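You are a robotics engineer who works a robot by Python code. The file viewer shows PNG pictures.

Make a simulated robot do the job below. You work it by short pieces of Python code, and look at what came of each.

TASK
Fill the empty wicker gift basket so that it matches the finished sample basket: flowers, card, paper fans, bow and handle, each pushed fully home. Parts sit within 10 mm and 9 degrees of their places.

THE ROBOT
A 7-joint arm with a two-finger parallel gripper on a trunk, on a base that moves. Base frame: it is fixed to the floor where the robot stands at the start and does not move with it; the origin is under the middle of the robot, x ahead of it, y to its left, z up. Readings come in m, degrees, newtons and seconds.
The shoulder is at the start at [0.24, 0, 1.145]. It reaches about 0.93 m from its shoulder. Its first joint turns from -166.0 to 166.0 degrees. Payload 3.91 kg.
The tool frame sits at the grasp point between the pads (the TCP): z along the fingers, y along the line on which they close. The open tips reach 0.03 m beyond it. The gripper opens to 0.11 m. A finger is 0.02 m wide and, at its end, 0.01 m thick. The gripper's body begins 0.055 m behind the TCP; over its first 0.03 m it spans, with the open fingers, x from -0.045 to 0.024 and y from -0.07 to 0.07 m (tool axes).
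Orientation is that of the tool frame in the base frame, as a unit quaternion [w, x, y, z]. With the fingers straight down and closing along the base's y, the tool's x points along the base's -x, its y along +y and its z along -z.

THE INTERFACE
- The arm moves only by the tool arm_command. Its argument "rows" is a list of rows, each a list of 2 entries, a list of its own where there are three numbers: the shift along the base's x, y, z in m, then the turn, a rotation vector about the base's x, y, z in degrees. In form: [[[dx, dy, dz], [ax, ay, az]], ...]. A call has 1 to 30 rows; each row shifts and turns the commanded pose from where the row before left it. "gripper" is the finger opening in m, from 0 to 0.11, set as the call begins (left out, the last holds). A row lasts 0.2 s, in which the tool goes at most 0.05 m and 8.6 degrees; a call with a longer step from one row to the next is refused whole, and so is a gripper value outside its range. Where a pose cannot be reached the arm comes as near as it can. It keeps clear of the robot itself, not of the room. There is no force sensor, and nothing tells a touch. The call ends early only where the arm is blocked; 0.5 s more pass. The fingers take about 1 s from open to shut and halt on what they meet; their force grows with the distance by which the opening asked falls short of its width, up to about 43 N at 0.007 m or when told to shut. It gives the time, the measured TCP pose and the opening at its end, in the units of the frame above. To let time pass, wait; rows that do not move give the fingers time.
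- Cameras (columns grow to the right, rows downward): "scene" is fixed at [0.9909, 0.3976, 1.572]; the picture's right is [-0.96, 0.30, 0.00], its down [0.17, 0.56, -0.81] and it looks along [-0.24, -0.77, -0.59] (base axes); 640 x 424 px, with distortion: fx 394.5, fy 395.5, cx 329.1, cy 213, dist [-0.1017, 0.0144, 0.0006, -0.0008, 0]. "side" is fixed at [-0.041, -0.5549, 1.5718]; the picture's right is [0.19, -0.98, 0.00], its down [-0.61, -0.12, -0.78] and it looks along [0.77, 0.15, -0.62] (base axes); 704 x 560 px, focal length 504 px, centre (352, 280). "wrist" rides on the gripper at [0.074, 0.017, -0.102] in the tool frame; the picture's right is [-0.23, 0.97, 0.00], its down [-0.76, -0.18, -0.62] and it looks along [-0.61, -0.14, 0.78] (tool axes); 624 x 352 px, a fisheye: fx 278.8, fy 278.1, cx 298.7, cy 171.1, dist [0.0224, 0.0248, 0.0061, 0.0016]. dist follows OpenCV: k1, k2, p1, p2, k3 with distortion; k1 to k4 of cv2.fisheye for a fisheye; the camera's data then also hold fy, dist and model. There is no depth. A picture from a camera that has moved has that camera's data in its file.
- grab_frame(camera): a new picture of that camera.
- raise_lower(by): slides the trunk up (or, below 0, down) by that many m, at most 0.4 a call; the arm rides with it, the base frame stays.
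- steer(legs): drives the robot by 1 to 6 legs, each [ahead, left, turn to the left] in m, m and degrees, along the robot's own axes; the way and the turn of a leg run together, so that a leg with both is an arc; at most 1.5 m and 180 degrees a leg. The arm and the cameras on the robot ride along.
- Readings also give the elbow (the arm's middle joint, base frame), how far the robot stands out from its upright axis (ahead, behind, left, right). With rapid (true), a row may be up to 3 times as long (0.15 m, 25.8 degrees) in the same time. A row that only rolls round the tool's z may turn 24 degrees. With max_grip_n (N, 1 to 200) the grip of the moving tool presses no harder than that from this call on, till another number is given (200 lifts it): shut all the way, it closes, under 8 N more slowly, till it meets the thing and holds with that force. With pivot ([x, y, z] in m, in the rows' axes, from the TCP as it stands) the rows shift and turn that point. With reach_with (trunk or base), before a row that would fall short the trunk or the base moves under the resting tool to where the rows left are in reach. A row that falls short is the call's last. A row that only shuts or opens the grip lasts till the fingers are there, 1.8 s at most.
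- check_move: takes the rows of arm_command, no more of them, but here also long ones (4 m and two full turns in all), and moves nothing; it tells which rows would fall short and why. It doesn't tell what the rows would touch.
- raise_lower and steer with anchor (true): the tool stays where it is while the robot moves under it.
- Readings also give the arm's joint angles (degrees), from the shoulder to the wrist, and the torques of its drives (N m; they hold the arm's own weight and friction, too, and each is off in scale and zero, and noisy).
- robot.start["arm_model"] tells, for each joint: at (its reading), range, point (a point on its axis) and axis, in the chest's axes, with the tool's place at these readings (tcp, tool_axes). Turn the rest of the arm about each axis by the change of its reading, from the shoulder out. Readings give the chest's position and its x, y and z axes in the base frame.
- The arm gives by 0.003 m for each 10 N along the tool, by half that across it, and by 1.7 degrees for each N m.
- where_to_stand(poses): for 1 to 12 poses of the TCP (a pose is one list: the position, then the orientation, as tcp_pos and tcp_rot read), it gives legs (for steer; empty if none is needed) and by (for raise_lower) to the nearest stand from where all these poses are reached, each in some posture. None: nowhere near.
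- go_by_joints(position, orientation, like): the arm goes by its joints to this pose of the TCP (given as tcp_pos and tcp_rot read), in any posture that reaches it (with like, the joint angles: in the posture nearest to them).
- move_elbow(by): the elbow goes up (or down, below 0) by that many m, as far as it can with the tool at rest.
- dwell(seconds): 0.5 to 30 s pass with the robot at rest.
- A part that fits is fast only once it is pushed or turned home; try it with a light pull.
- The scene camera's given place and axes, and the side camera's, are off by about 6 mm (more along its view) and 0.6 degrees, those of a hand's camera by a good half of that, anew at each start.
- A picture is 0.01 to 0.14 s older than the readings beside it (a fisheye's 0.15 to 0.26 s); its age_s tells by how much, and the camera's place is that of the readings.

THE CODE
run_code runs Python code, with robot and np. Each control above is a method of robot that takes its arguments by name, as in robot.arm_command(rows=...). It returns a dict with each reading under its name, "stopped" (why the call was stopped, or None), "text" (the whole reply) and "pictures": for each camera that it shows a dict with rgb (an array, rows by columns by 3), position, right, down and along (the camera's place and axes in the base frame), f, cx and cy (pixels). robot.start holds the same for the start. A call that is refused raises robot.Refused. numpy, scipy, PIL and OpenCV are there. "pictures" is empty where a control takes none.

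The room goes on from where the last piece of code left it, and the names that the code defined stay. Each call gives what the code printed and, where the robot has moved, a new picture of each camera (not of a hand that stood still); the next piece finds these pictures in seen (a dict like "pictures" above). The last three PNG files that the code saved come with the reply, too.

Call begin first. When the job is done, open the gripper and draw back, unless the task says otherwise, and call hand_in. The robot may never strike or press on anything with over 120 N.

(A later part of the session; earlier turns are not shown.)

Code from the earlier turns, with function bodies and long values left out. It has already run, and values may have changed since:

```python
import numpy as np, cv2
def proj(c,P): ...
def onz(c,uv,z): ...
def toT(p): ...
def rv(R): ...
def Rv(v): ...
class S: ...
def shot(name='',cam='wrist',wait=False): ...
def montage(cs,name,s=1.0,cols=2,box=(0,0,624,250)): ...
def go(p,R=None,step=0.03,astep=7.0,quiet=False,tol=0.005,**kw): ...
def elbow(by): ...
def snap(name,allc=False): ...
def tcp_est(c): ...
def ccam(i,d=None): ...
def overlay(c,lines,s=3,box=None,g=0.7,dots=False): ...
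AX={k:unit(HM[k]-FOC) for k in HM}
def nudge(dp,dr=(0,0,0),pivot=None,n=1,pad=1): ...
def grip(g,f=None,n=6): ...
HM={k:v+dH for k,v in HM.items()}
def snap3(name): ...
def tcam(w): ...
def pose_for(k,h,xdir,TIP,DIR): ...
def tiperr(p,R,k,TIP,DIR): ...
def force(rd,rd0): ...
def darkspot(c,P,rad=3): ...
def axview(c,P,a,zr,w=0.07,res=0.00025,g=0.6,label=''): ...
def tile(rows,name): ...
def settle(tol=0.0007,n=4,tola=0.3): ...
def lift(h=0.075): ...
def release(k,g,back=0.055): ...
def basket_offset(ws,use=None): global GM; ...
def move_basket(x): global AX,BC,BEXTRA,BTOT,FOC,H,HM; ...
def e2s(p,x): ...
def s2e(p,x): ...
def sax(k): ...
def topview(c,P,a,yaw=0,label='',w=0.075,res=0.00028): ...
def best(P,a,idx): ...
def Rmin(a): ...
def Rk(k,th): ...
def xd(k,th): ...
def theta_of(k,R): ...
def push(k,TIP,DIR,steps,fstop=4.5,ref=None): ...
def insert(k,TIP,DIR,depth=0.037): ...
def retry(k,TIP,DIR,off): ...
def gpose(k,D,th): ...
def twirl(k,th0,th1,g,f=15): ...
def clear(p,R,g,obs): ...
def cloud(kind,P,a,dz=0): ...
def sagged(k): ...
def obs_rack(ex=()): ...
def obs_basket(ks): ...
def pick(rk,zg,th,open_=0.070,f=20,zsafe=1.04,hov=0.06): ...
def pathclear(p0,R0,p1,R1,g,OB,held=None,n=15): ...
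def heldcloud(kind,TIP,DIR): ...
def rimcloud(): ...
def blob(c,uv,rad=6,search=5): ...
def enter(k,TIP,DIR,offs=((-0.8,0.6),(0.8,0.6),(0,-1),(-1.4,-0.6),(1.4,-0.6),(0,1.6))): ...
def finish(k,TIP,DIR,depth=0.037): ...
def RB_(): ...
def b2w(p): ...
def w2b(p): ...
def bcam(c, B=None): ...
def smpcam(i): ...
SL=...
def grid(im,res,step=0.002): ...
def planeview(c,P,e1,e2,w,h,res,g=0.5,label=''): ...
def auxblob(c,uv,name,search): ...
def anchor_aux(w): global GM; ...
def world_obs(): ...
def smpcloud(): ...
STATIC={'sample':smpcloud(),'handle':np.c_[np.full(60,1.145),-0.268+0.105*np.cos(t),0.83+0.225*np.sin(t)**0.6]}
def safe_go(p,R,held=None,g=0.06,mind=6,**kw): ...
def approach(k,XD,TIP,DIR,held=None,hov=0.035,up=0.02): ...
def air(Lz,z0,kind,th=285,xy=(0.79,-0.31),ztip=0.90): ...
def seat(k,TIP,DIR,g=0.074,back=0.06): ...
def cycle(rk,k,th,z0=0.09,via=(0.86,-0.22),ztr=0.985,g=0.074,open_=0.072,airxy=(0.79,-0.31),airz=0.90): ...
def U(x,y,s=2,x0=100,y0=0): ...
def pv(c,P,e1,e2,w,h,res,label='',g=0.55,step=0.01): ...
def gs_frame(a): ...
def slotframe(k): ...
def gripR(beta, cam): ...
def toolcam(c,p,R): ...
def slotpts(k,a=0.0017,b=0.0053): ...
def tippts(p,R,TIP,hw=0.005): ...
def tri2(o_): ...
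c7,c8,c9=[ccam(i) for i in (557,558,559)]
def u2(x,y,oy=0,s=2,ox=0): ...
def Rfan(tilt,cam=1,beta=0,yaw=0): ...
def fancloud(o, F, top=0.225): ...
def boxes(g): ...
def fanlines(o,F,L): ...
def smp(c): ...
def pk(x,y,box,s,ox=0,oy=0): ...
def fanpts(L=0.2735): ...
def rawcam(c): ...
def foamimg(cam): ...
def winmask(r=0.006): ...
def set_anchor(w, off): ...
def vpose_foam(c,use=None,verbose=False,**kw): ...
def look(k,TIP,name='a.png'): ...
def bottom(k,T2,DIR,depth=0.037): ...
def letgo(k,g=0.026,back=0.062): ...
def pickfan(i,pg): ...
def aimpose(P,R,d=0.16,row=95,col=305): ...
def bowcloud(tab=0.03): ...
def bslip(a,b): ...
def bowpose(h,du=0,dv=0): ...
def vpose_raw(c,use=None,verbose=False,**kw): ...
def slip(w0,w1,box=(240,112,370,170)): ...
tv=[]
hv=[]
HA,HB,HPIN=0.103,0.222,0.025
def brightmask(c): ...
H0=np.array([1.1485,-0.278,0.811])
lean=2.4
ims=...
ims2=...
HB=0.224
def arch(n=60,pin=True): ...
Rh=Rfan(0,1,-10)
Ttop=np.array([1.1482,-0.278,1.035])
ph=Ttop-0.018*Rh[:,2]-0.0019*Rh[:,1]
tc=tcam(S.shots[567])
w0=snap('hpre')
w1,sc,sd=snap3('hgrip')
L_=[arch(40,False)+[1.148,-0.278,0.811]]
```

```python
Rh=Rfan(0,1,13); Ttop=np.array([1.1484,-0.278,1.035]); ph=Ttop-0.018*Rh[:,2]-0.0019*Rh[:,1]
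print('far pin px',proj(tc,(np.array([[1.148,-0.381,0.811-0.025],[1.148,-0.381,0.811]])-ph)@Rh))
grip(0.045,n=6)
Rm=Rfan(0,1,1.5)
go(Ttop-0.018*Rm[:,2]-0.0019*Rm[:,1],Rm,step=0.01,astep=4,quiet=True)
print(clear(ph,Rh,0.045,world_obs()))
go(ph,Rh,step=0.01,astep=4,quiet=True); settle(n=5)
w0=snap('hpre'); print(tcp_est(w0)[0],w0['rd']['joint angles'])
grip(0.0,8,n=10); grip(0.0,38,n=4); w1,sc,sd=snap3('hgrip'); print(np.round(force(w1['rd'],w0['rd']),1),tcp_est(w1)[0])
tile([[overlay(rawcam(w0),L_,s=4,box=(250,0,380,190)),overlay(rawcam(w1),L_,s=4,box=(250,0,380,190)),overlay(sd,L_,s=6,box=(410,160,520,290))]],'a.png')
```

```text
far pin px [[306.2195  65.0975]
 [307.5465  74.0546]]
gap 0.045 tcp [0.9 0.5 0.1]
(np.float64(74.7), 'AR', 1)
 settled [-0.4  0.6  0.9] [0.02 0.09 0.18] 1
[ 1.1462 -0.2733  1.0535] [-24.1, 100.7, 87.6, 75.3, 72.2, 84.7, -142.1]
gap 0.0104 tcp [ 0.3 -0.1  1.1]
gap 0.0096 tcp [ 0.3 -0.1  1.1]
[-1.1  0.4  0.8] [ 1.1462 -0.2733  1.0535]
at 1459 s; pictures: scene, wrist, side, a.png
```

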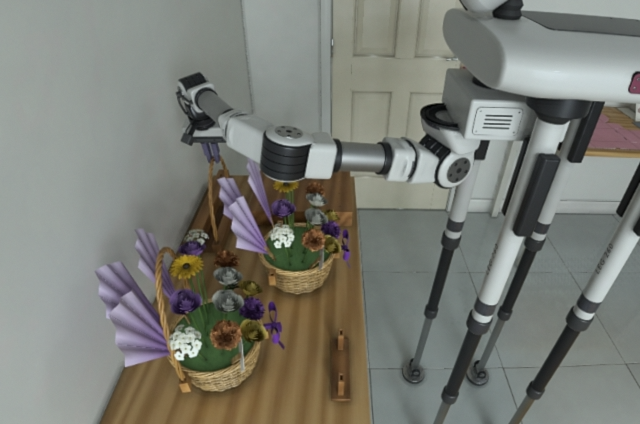

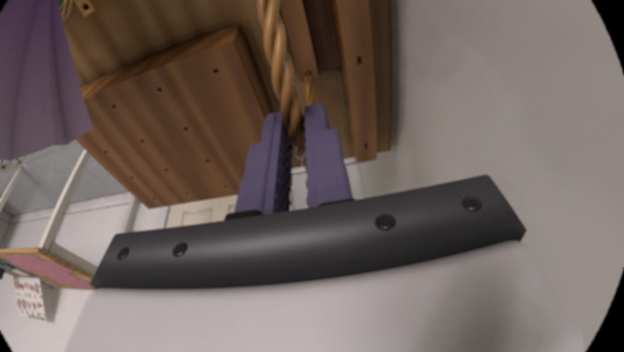

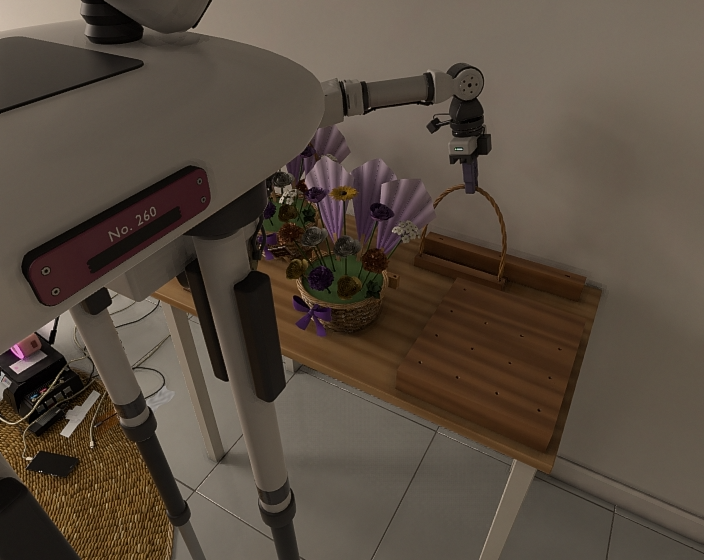

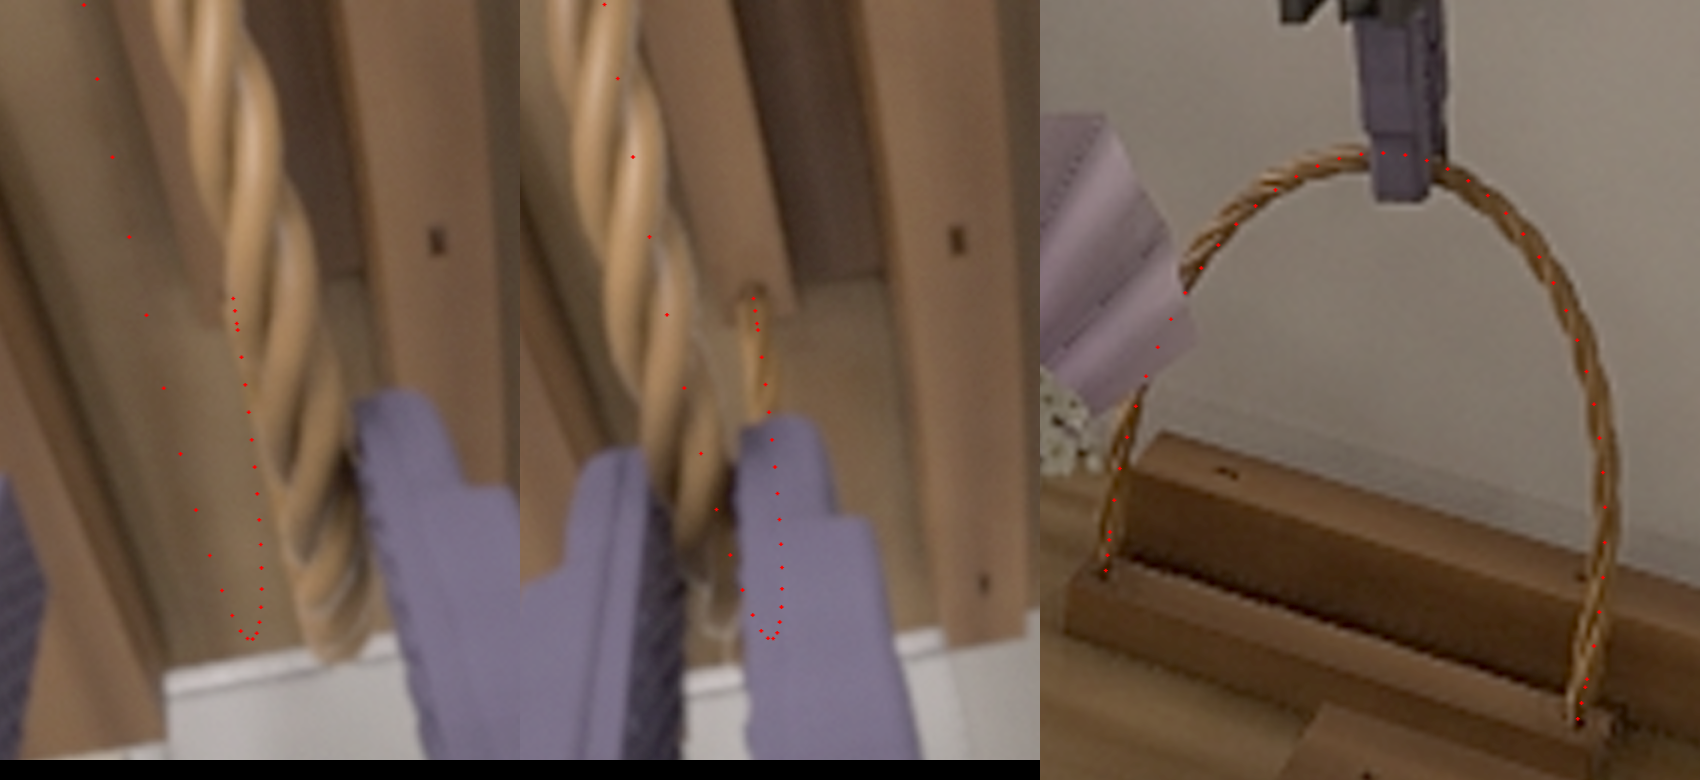

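```python
def hslip(a,b,box=(262,14,296,90)):
    x0,y0,x1,y1=box
    f=lambda im:im.astype(np.float32).mean(2)
    A_=cv2.resize(f(a['rgb'][y0:y1,x0:x1]),None,fx=4,fy=4,interpolation=cv2.INTER_CUBIC); B_=cv2.resize(f(b['rgb'][y0-12:y1+12,x0-12:x1+12]),None,fx=4,fy=4,interpolation=cv2.INTER_CUBIC)
    yy,xx=np.mgrid[:A_.shape[0],:A_.shape[1]]; cx=269+(yy/4+y0)*0.205; m=(np.abs(xx/4+x0-cx)<8).astype(np.float32)
    r=cv2.matchTemplate(B_,A_,cv2.TM_CCOEFF_NORMED,mask=m); j,i=np.unravel_index(np.nan_to_num(r).argmax(),r.shape); return np.array([i/4-12,j/4-12]),float(r[j,i])
S.p,S.R=tcp_est(w1); ws=[w1]
for dz in (0.007,0.012,0.014,0.014):
    go(S.p+[0,0,dz],step=0.005,quiet=True); w=snap('hlift'); ws.append(w); F_=force(w['rd'],w1['rd']); print(np.round(F_,1),tcp_est(w)[0],w['rd']['finger_gap'],hslip(w1,w))
    if np.linalg.norm(F_)>6: break
w,sc,sd=snap3('hup'); p_,R_=tcp_est(w); p1,R1=tcp_est(w1)
HO=(np.array([1.1482,-0.278,0.811])-p1)@R1; HR=R1.T; Ow=p_+R_@HO; Fw=R_@HR
ims=[overlay(rawcam(q),[],s=8,box=(290,50,330,115)) for q in ws]
ims2=[pv(sd,Ow+Fw@[0,s_*HA,-0.01],-Fw[:,1],-Fw[:,2],0.04,0.09,0.00014,'side',step=0.005) for s_ in(1,-1)]+[pv(sc,Ow+Fw@[0,HA,-0.01],Fw[:,0],-Fw[:,2],0.04,0.09,0.00014,'scene L',step=0.005),pv(rawcam(w),Ow+Fw@[0,-HA,-0.01],Fw[:,0],-Fw[:,2],0.04,0.09,0.00014,'wrist R',step=0.005)]
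tile([ims,ims2],'a.png')
```

```text
[ 0.6 -0.1 -0.7] [ 1.147  -0.273   1.0594] 0.0096 (array([ 0.  , -0.25]), 0.9974257349967957)
[ 0.3  0.2 -1. ] [ 1.1466 -0.2727  1.0723] 0.0096 (array([ 0.  , -0.25]), 0.9953580498695374)
[ 0.5 -0.3 -0.6] [ 1.147  -0.273   1.0861] 0.0096 (array([-0.25,  0.25]), 0.9938101768493652)
[ 0.9  0.1 -1. ] [ 1.1473 -0.2725  1.0986] 0.0096 (array([-0.25,  0.  ]), 0.9946227073669434)
at 1466 s; pictures: scene, wrist, side, a.png
```

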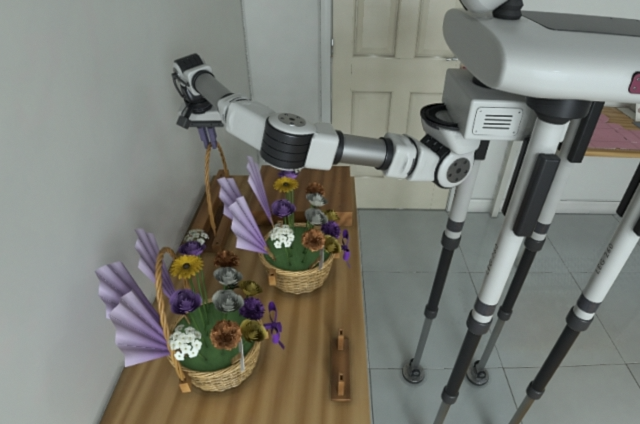

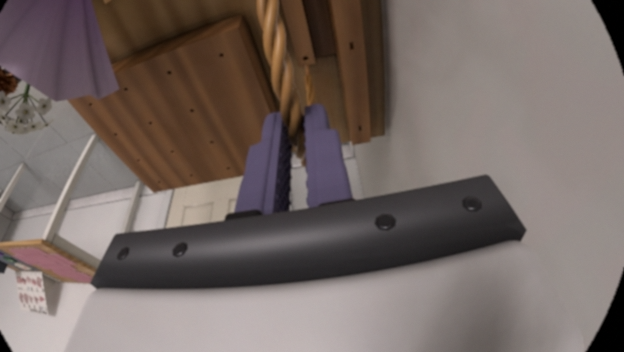

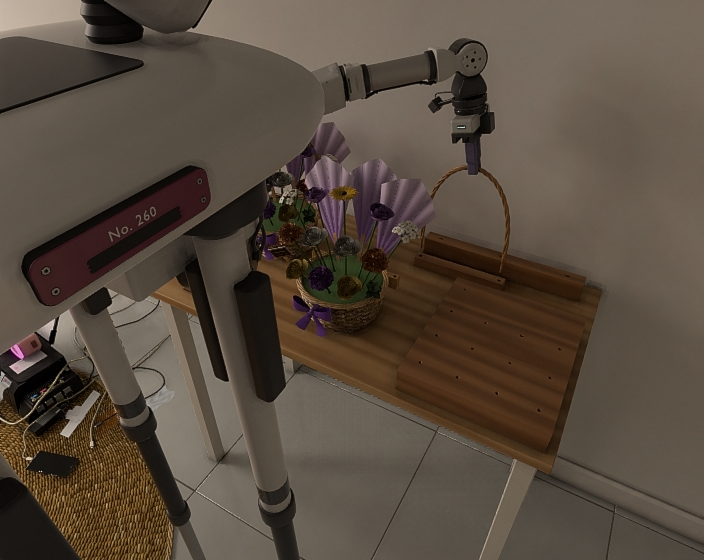

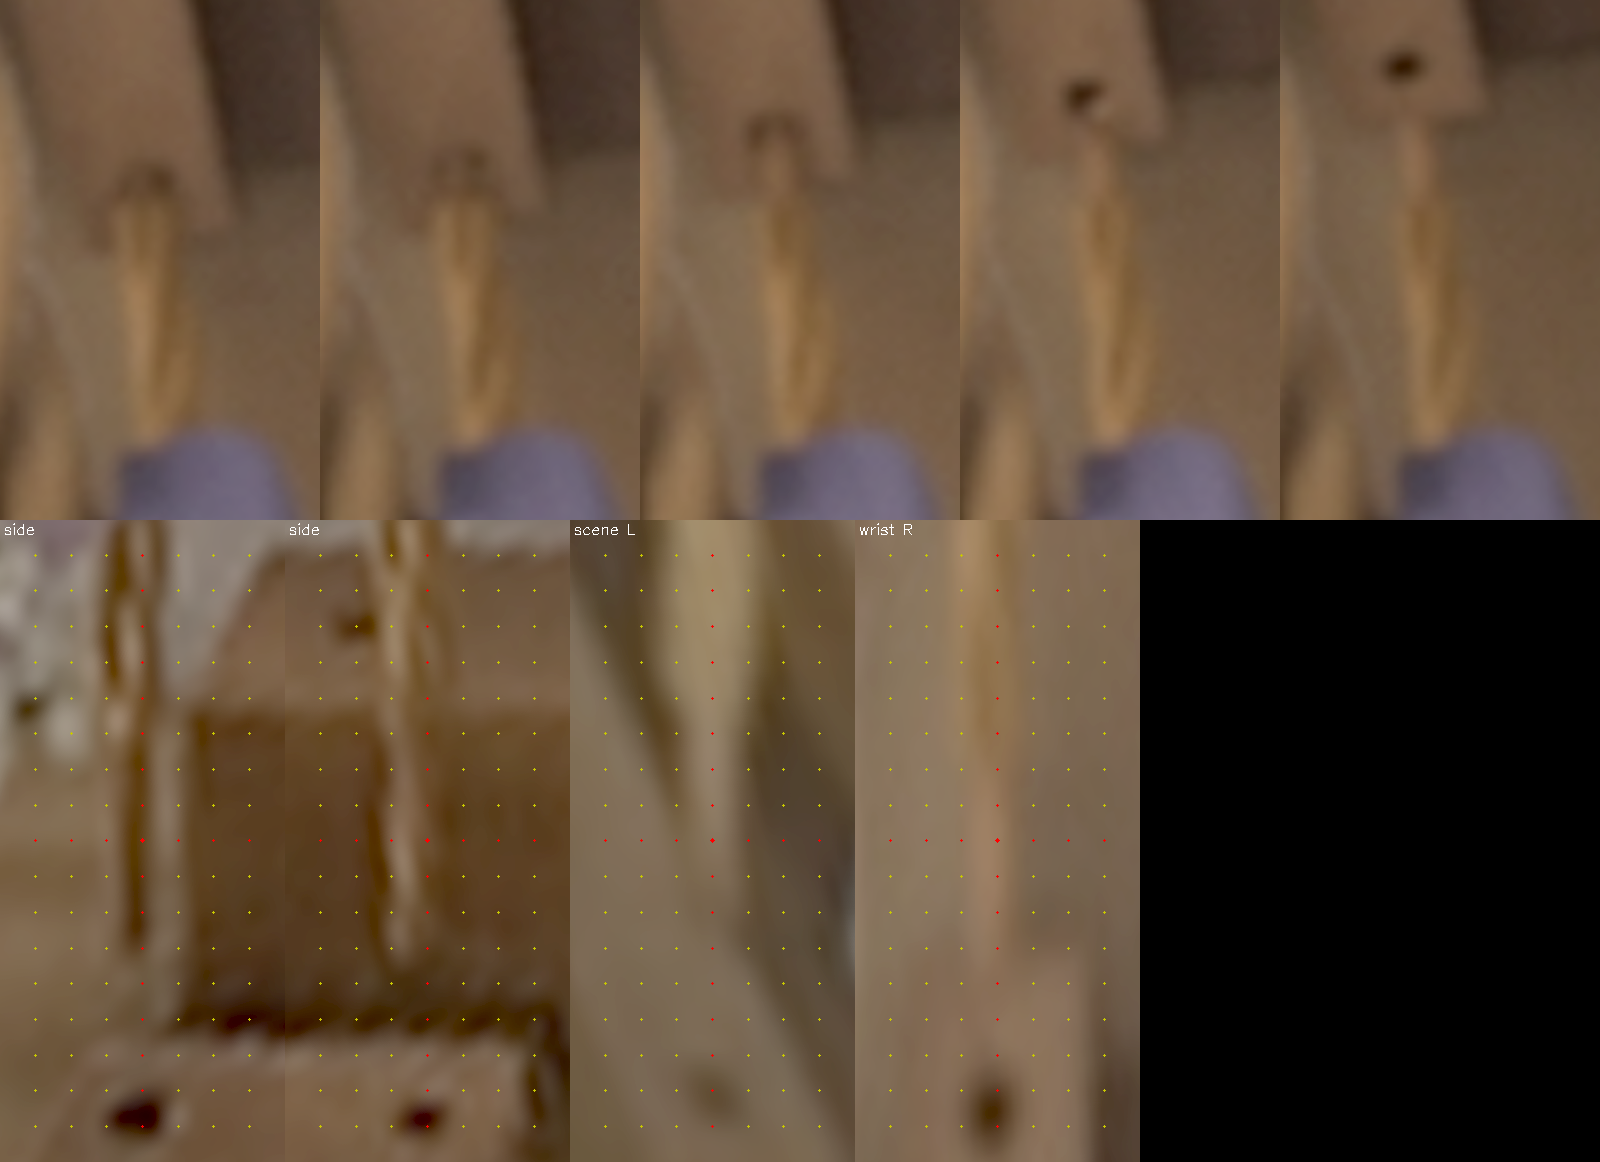

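```python
def darkblob(c,uv,r=4.0,it=4):
    im=c['rgb'].astype(np.float32).mean(2); uv=np.array(uv,float)
    for _ in range(it):
        x0,y0=np.round(uv).astype(int); n=int(r+3); yy,xx=np.mgrid[y0-n:y0+n+1,x0-n:x0+n+1]; P=im[yy,xx]; d=np.hypot(xx-uv[0],yy-uv[1])
        bg=np.median(P[(d>r-1)&(d<r+1)]); wt=np.clip(bg-P-0.3*(bg-P[d<r].min()),0,None)*(d<r); uv=np.array([(wt*xx).sum(),(wt*yy).sum()])/wt.sum()
    return uv
for q in ws[3:]:
    cam=rawcam(q); b=darkblob(cam,proj(cam,[1.1475,-0.380,0.811])[0]); print(b,onz(cam,[b],0.811)[0])
for q in tv:
    cam=rawcam(q); P=b2w(SL['SR']); b=darkblob(cam,proj(cam,P)[0]); print(b,onz(cam,[b],0.8757)[0],onz(cam,[b],0.8757)[0]-P)
HANDT=np.vstack([arch(70)+[d,0,0] for d in(-0.005,0.005)])@HR.T+HO; wh0=w
Rf=RB_()@R1
SM=(b2w(SL['SL'])+b2w(SL['SR']))/2+[0.0008,0.0004,0]; SM[2]=0.8757
def hpose(h,du=0,dv=0): return SM+RB_()@[du,dv,h+0.0245]-Rf@HO,Rf
WP=[([1.11,-0.385,1.135],Rh),([0.985,-0.41,1.19],Rh),hpose(0.10,0.013,-0.31),hpose(0.10,0.011,-0.15),hpose(0.10,0.009,0),hpose(0.06,0.002,0),hpose(0.02),hpose(-0.0245)]
OB=world_obs(); p0,R0=S.p,S.R
for p,R in WP:
    print(np.round(p,3),pathclear(p0,R0,np.array(p),R,0.01,OB,HANDT)); p0,R0=np.array(p),R
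elbow(0.12)
for j,(p,R) in enumerate(WP[:4]):
    if j==2: elbow(0.1)
    o_=safe_go(p,R,HANDT,0.01,mind=9,step=0.02); print(o_['joint angles'],np.round(toT(o_['elbow']),2))
w,sc,sd=snap3('hmove'); print(hslip(wh0,w)); p_,R_=tcp_est(w)
Hh=(arch(40)@HR.T+HO)@R_.T+p_
tile([[overlay(sc,[Hh],s=5,box=(220,60,340,300)),overlay(rawcam(w),[Hh],s=4,box=(180,0,420,220))]],'a.png')
```

```text
[304.7409  61.5033] [ 1.1471 -0.3786  0.811 ]
[304.9168  57.8413] [ 1.1485 -0.3788  0.811 ]
[325.4906 111.2628] [ 0.9579 -0.1878  0.8757] [0.0013 0.0018 0.0011]
[323.0162 103.0601] [ 0.9576 -0.1878  0.8757] [0.001  0.0018 0.0011]
[329.4873 180.8213] [ 0.9583 -0.1878  0.8757] [0.0017 0.0018 0.0011]
[ 1.11  -0.385  1.135] (np.float64(80.6), 'wall', 1, np.float64(0.0))
[ 0.985 -0.41   1.19 ] (np.float64(63.4), 'AR', 'held', np.float64(0.64))
[ 0.971 -0.391  1.243] (np.float64(59.7), 'AR', 'held', np.float64(1.0))
[ 0.967 -0.231  1.243] (np.float64(11.4), 'AR', 'held', np.float64(1.0))
[ 0.963 -0.081  1.243] (np.float64(11.4), 'AR', 'held', np.float64(0.0))
[ 0.956 -0.082  1.203] (np.float64(16.7), 'AR', 'held', np.float64(0.14))
[ 0.954 -0.082  1.163] (np.float64(11.8), 'T4', 'held', np.float64(1.0))
[ 0.954 -0.082  1.118] (np.float64(1.8), 'rim', 'held', np.float64(0.79))
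elbow [ 0.8656 -0.0054  1.3328] [-19.9, 123.3, 113.6, 72.4, 40.8, 72.6, -130.2] [ 0.1  1.3 -1.3]
[-10.5, 113.8, 94.7, 67.9, 59.1, 83.8, -147.2] [ 0.89 -0.05  1.29]
[-15.0, 114.2, 77.9, 87.9, 63.0, 89.2, -168.2] [ 0.88 -0.03  1.3 ]
elbow [ 0.8578 -0.0289  1.3473] [-16.3, 123.3, 86.8, 87.9, 53.1, 81.4, -163.3] [ 0.7 -0.2  0.8]
[-17.2, 117.8, 73.2, 86.8, 59.4, 93.5, -169.3] [ 0.87 -0.02  1.32]
[-42.3, 113.2, 62.7, 101.0, 56.0, 97.5, -161.6] [0.82 0.12 1.3 ]
(array([ 0.25, -1.25]), 0.976399302482605)
at 1477 s; pictures: scene, wrist, side, a.png
```

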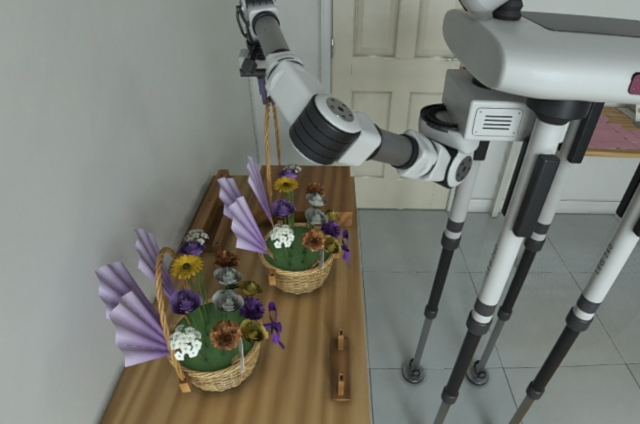

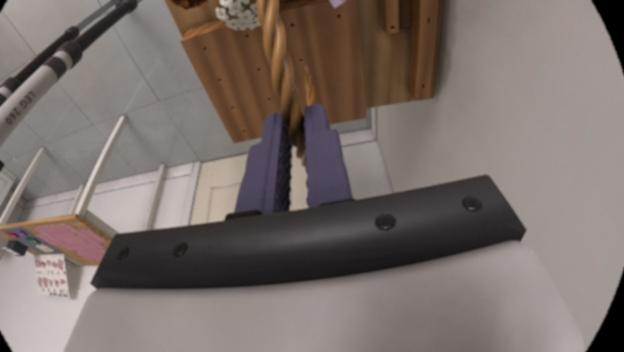

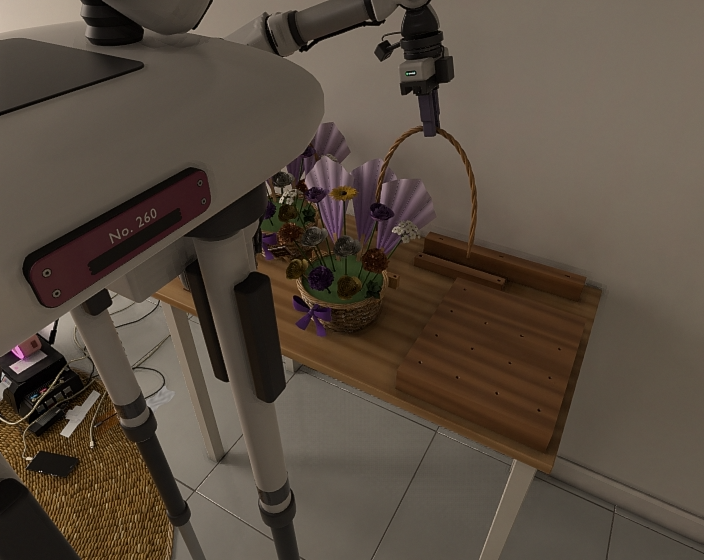

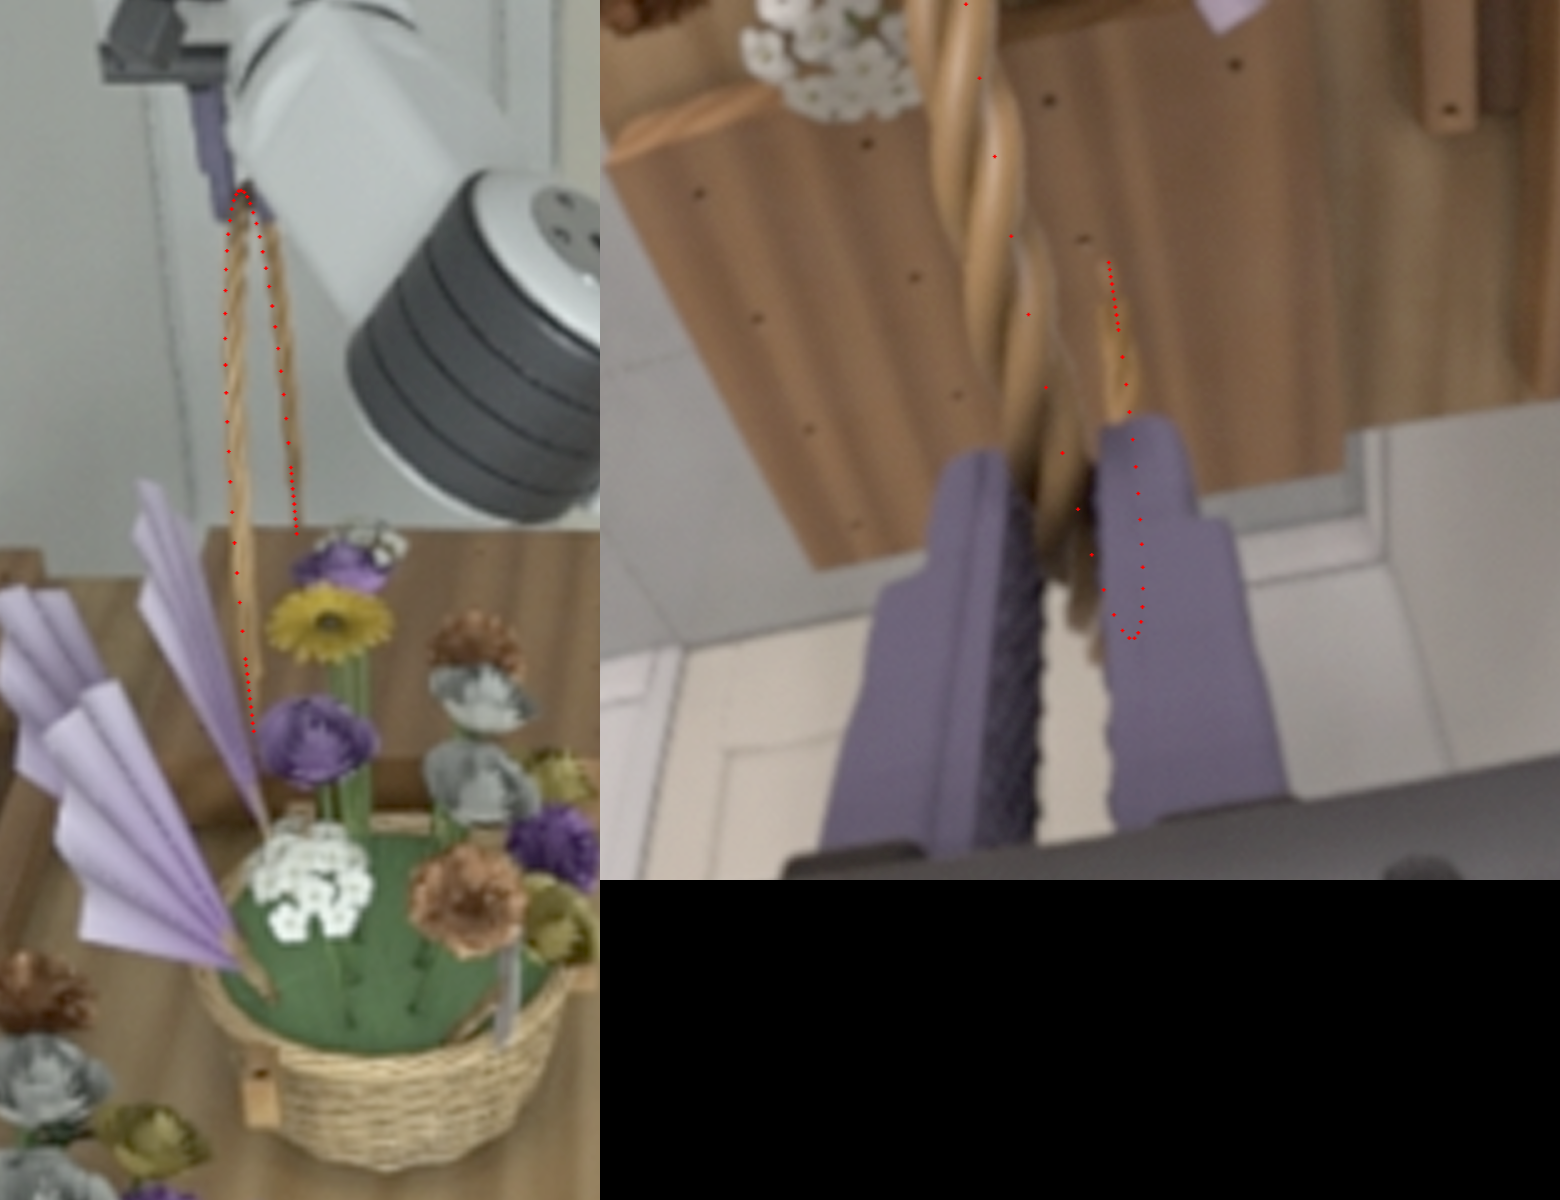

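```python
for p,R in (hpose(0.10,0.009,0),hpose(0.06,0.002,0),hpose(0.015)):
    o_=safe_go(p,R,HANDT,0.01,mind=6,step=0.012); print(o_['joint angles'],np.round(toT(o_['elbow']),2))
settle()
def hlook(name='a.png'):
    w,sc,sd=snap3('hlook'); p_,R_=tcp_est(w); Ow=p_+R_@HO; Fw=R_@HR; cam=rawcam(w)
    PL=b2w(SL['SL']); PR=b2w(SL['SR']); PL[2]=PR[2]=0.8757
    print('tips',[np.round((Ow+Fw@[0,s_*HA,-0.0245]-P)*1e3,1) for s_,P in((1,PL),(-1,PR))],'tilt',np.round(rv(Fw@RB_().T),2),'slip',hslip(wh0,w))
    e1,e2=RB_()[:,0],RB_()[:,1]; dn=[0,0,-1]
    ims=[overlay(cam,[],s=10,box=(290,45,330,109)),overlay(rawcam(ws[3]),[],s=10,box=(290,45,330,109)),pv(cam,PR+[0,0,0.02],e1,dn,0.03,0.09,0.00014,'wrist R',step=0.005),pv(sc,PL+[0,0,0.02],e1,dn,0.04,0.09,0.00014,'scene L',step=0.005),pv(sd,PR+[0,0,0.02],-e2,dn,0.04,0.09,0.00014,'side R',step=0.005)]
    tile([ims],name); return w,sc,sd
w,sc,sd=hlook()
cam=rawcam(w); b=darkblob(cam,proj(cam,[0.9579,-0.1878,0.8757])[0]); print(b,onz(cam,[b],0.8757)[0])
```

```text
[-62.0, 108.5, 57.8, 103.5, 54.2, 103.9, -146.6] [0.74 0.2  1.28]
[-65.6, 107.6, 61.9, 109.9, 55.0, 97.9, -145.9] [0.73 0.22 1.27]
[-66.8, 104.6, 65.9, 114.8, 58.5, 93.8, -146.3] [0.73 0.22 1.25]
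 settled [0.6 0.3 0.9] [-0.07 -0.04 -0.23] 1
tips [array([ 2.3,  0.4, 15.8]), array([ 0.8,  0.3, 16. ])] tilt [-0.07 -0.04 -0.23] slip (array([ 0.  , -0.75]), 0.994970977306366)
[306.4651  59.1804] [ 0.9585 -0.1881  0.8757]
at 1486 s; pictures: scene, wrist, side, a.png
```

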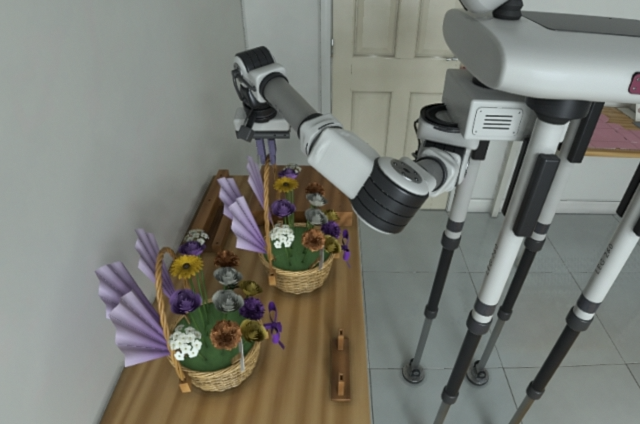

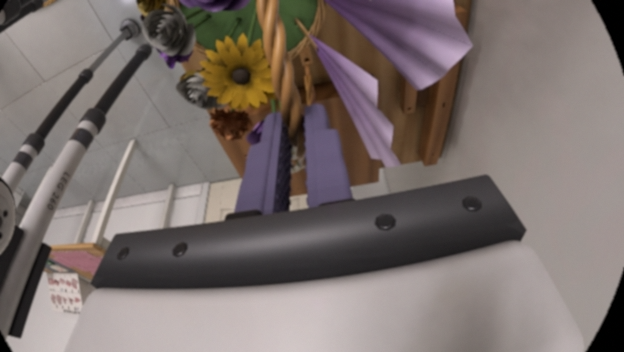

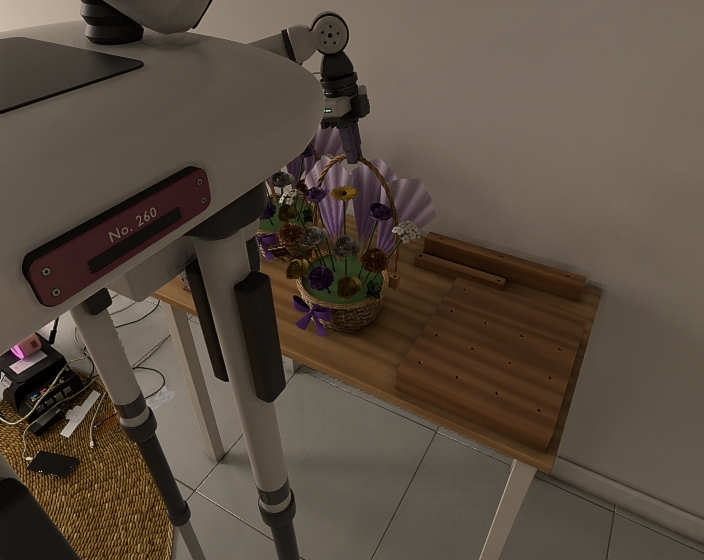

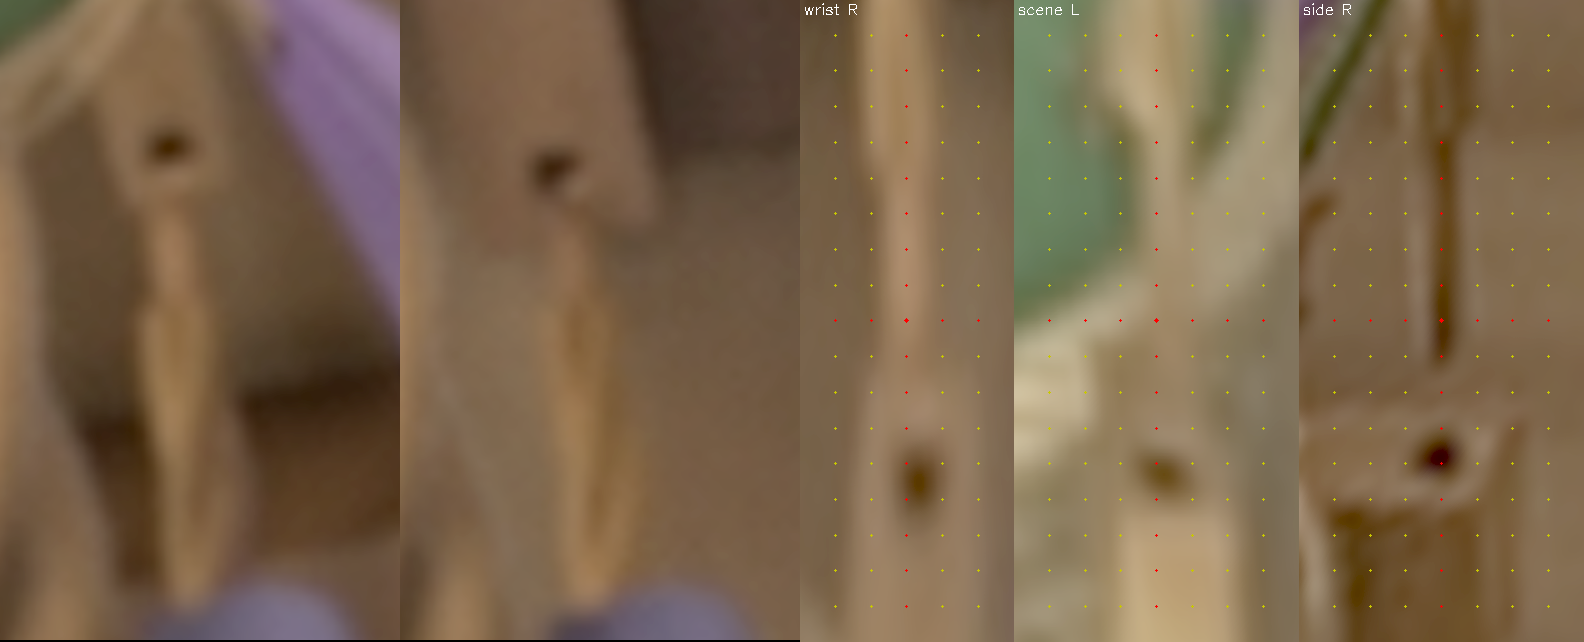

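```python
p_,R_=tcp_est(w); Ow=p_+R_@HO
Rf=Rv([0,0,0.58])@R_; SM=Ow+[0.0007,0.0003,0]; SM[2]=0.8757
def hpose(h,du=0,dv=0): return SM+np.array([du,dv,h+0.0245])-Rf@HO,Rf
def hservo(h,n=6,tol=0.0005):
    for it in range(n):
        c=shot('rb',wait=True); p,R=tcp_est(c); pt,Rt=hpose(h)
        ea=rv(Rt@R.T); tipc=p+R@(HO+HR@[0,0,-0.0245]); e=SM+[0,0,h]-tipc
        print('  e',np.round(e*1e3,2),np.round(ea,2))
        if np.linalg.norm(e[:2])<tol and abs(e[2])<0.0012 and abs(ea[2])<0.18 and np.abs(ea[:2]).max()<0.3 or it==n-1: break
        dr=ea*0.8*np.array([abs(ea[0])>0.25,abs(ea[1])>0.25,abs(ea[2])>0.12])
        dp=e*np.array([0.8,0.8,1.0*(abs(e[2])>0.001)])-(Rv(dr)-np.eye(3))@(tipc-p)
        nudge(dp,dr,n=max(1,int(np.linalg.norm(dp)/0.004)+1))
    S.p,S.R=p,R; return c
hservo(0.005); w,sc,sd=hlook()
```

```text
e [  0.69   0.34 -10.91] [ 0.   -0.    0.58]
  e [ 1.67 -0.24  1.41] [ 0.02 -0.02  0.06]
  e [-1.5  -1.95  0.04] [-0.02  0.03  0.11]
  e [0.18 0.18 0.13] [ 0.01 -0.02  0.1 ]
tips [array([1.9, 0.6, 4.7]), array([2.1, 0.5, 5. ])] tilt [-0.08 -0.02  0.26] slip (array([ 0.  , -0.75]), 0.9937869310379028)
at 1490 s; pictures: scene, wrist, side, a.png
```

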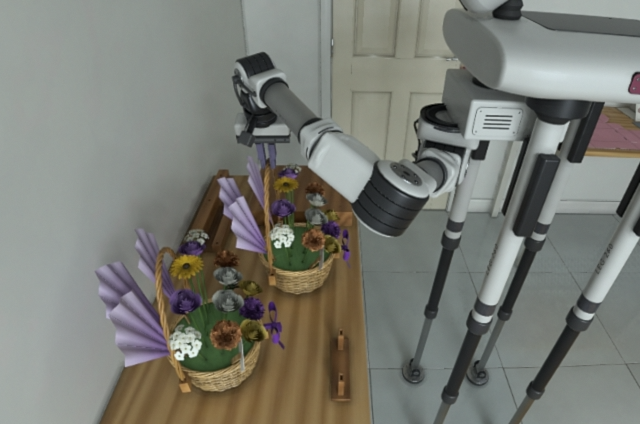

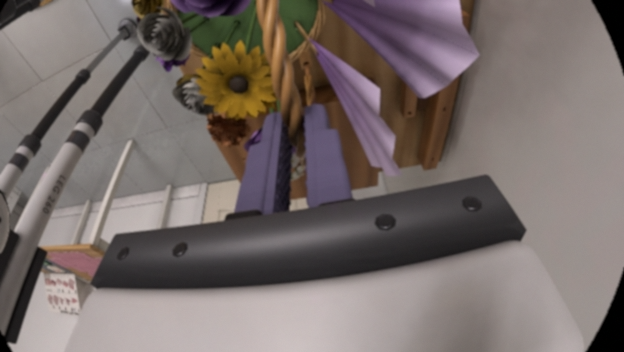

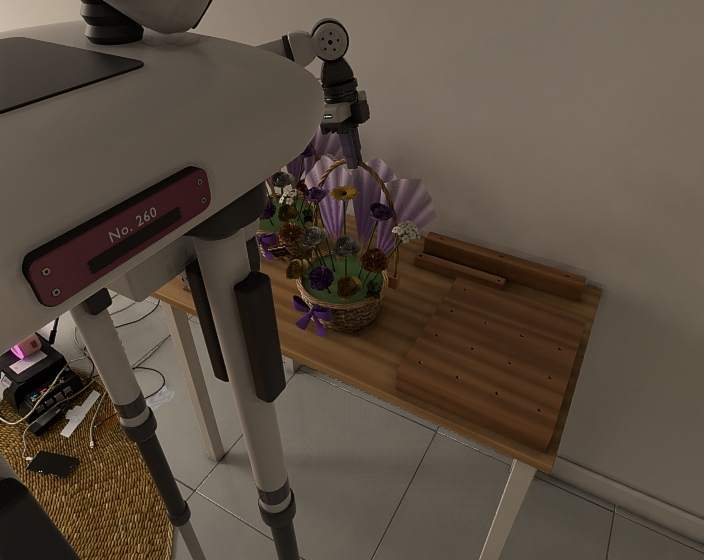

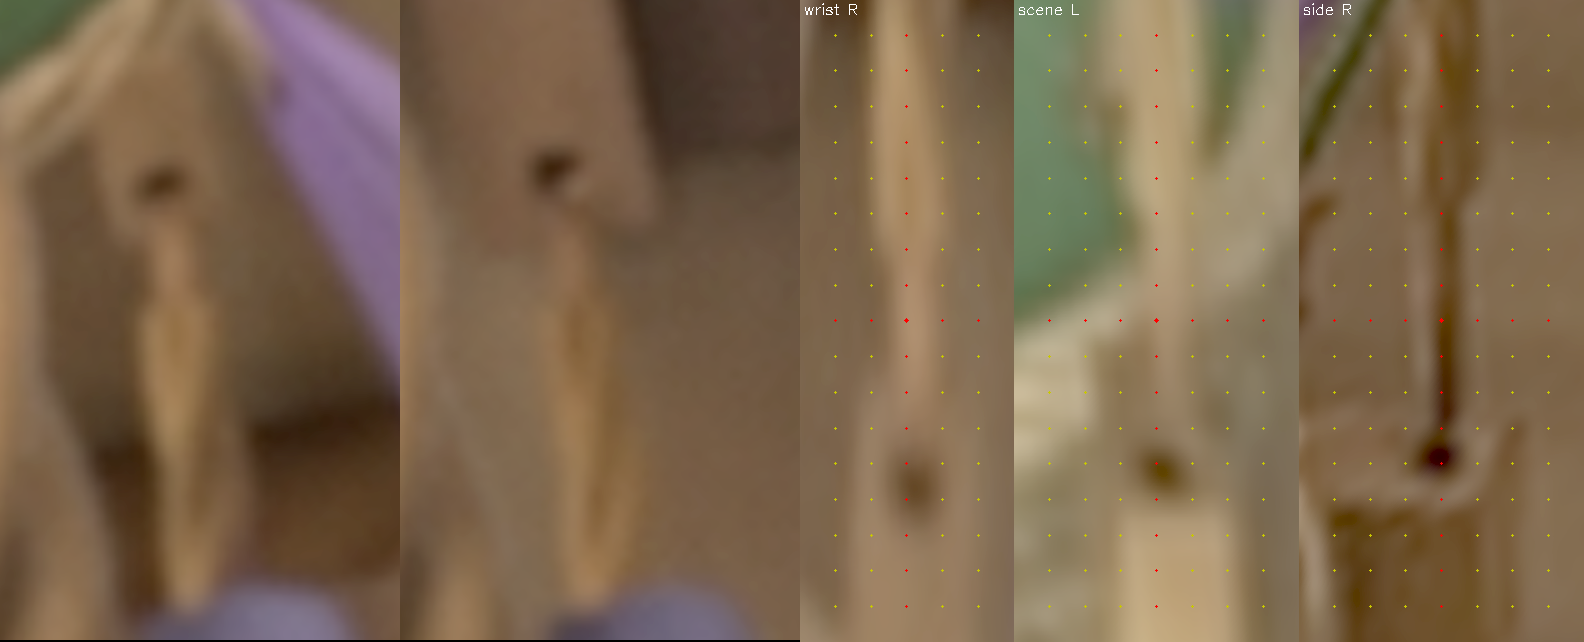

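```python
k='HD'; HM[k]=SM+[-0.0002,0,0]; AX[k]=np.array([0,0,1.0]); TIP=HO+HR@[0,0,-0.0245]; DIR=Rf.T@[0,0,-1.0]
vpose=vpose_raw; slip=hslip
p_,R_=tcp_est(w); S.hc=tiperr(p_,R_,k,TIP,DIR)[0]; S.lat=np.zeros(3); S.w0=w; S.wprev=w
w,hh,ok=push(k,TIP,DIR,(0.003,0.0025,0.0025,0.0025,0.003),fstop=3.0); print(ok)
w,sc,sd=hlook()
```

```text
cmd 1.9 h 1.5 dF -0.6 [-0.3  0.4] lat [ 0.  -0.4] slip [0. 0.] nh 0
  cmd -0.6 h -1.1 dF 0.1 [ 0.6 -1.2] lat [-0.5 -1.3] slip [0. 0.] nh 0
  cmd -3.1 h -2.6 dF 0.8 [-0.3  0.3] lat [-0.7 -0.7] slip [0. 0.] nh 0
  cmd -5.6 h -5.3 dF -0.6 [0.3 0.5] lat [-1.6 -0.7] slip [0. 0.] nh 0
  cmd -8.6 h -7.6 dF -0.2 [ 0.5 -0.7] lat [0.2 0.5] slip [0. 0.] nh 0
True
tips [array([ 2.5,  0.9, -7.7]), array([ 2.6,  0.9, -7.5])] tilt [-0.06  0.05  0.22] slip (array([ 0., -1.]), 0.9944647550582886)
at 1496 s; pictures: scene, wrist, side, a.png
```

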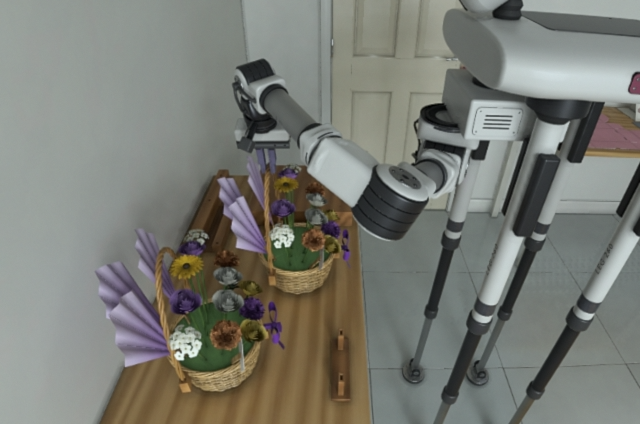

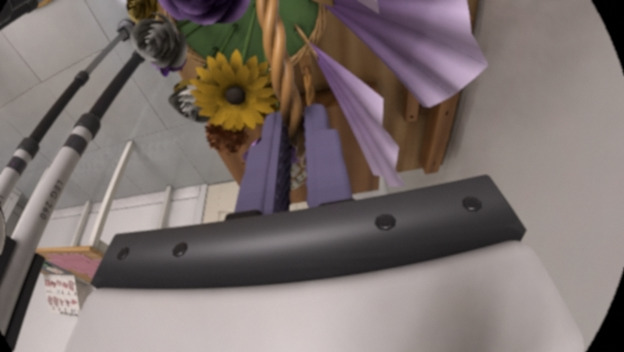

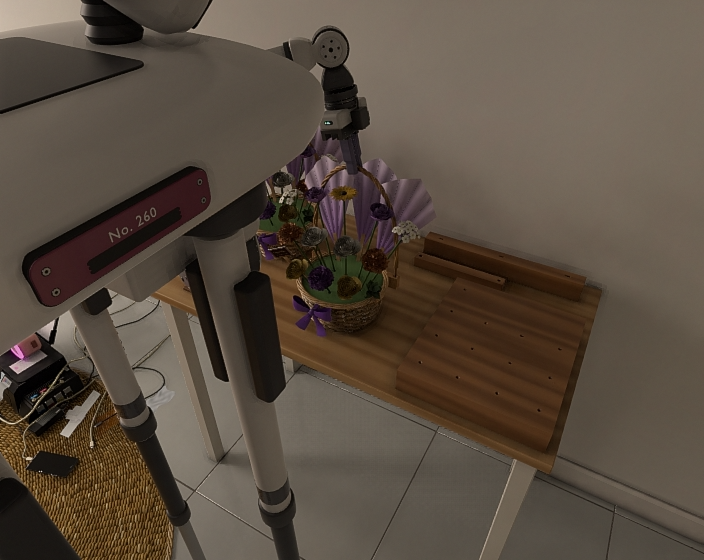

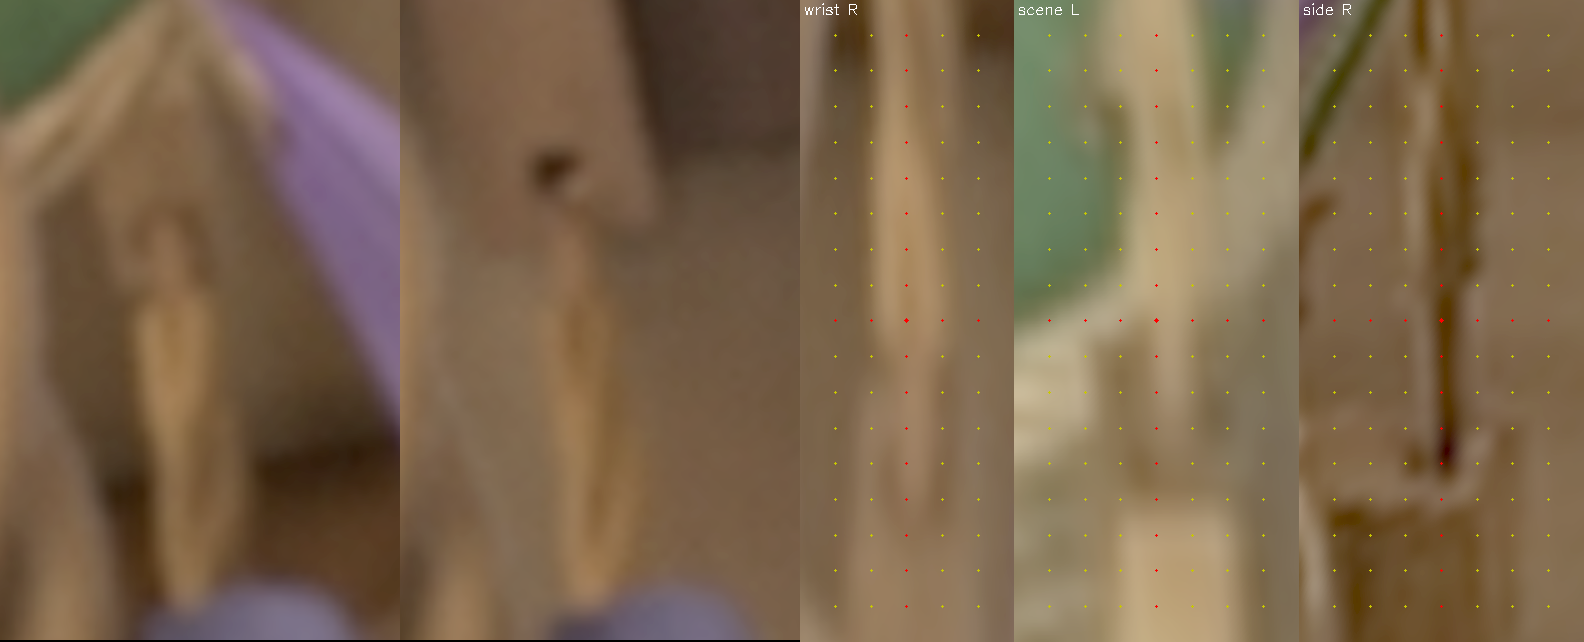

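```python
w,hh,ok=bottom(k,TIP,DIR,depth=0.0245)
w,sc,sd=hlook()
```

```text
cmd -14.1 h -12.1 dF 0.3 [-0.4 -0. ] lat [0.  0.9] slip [0. 0.] nh 0
  cmd -19.5 h -18.4 dF -0.8 [-0.7  0.1] lat [ 0.7 -0.9] slip [0.   0.25] nh 0
  cmd -22.5 h -21.9 dF 1.2 [ 0.6 -0.5] lat [-0.3 -1. ] slip [0.  0.5] nh 0
  cmd -24.5 h -23.7 dF -0.4 [ 0.4 -1. ] lat [ 1.  -0.1] slip [0.   0.25] nh 0
  cmd -26.0 h -25.2 dF 0.5 [ 0.7 -0.1] lat [-0.9 -0.2] slip [0.   0.25] nh 0
  cmd -27.5 h -26.5 dF 2.3 [ 1.5 -0.4] lat [-0.9  0.3] slip [0.   0.25] nh 0
  cmd -29.0 h -26.4 dF 5.5 [3.  0.5] lat [-0.5  0.3] slip [0.   0.25] nh 0
stop at -26.4 by force True
tips [array([  2.2,   0.1, -26. ]), array([  2.8,   0. , -25.8])] tilt [-0.04 -0.13  0.35] slip (array([ 0. , -0.5]), 0.9946516156196594)
at 1504 s; pictures: scene, wrist, side, a.png
```

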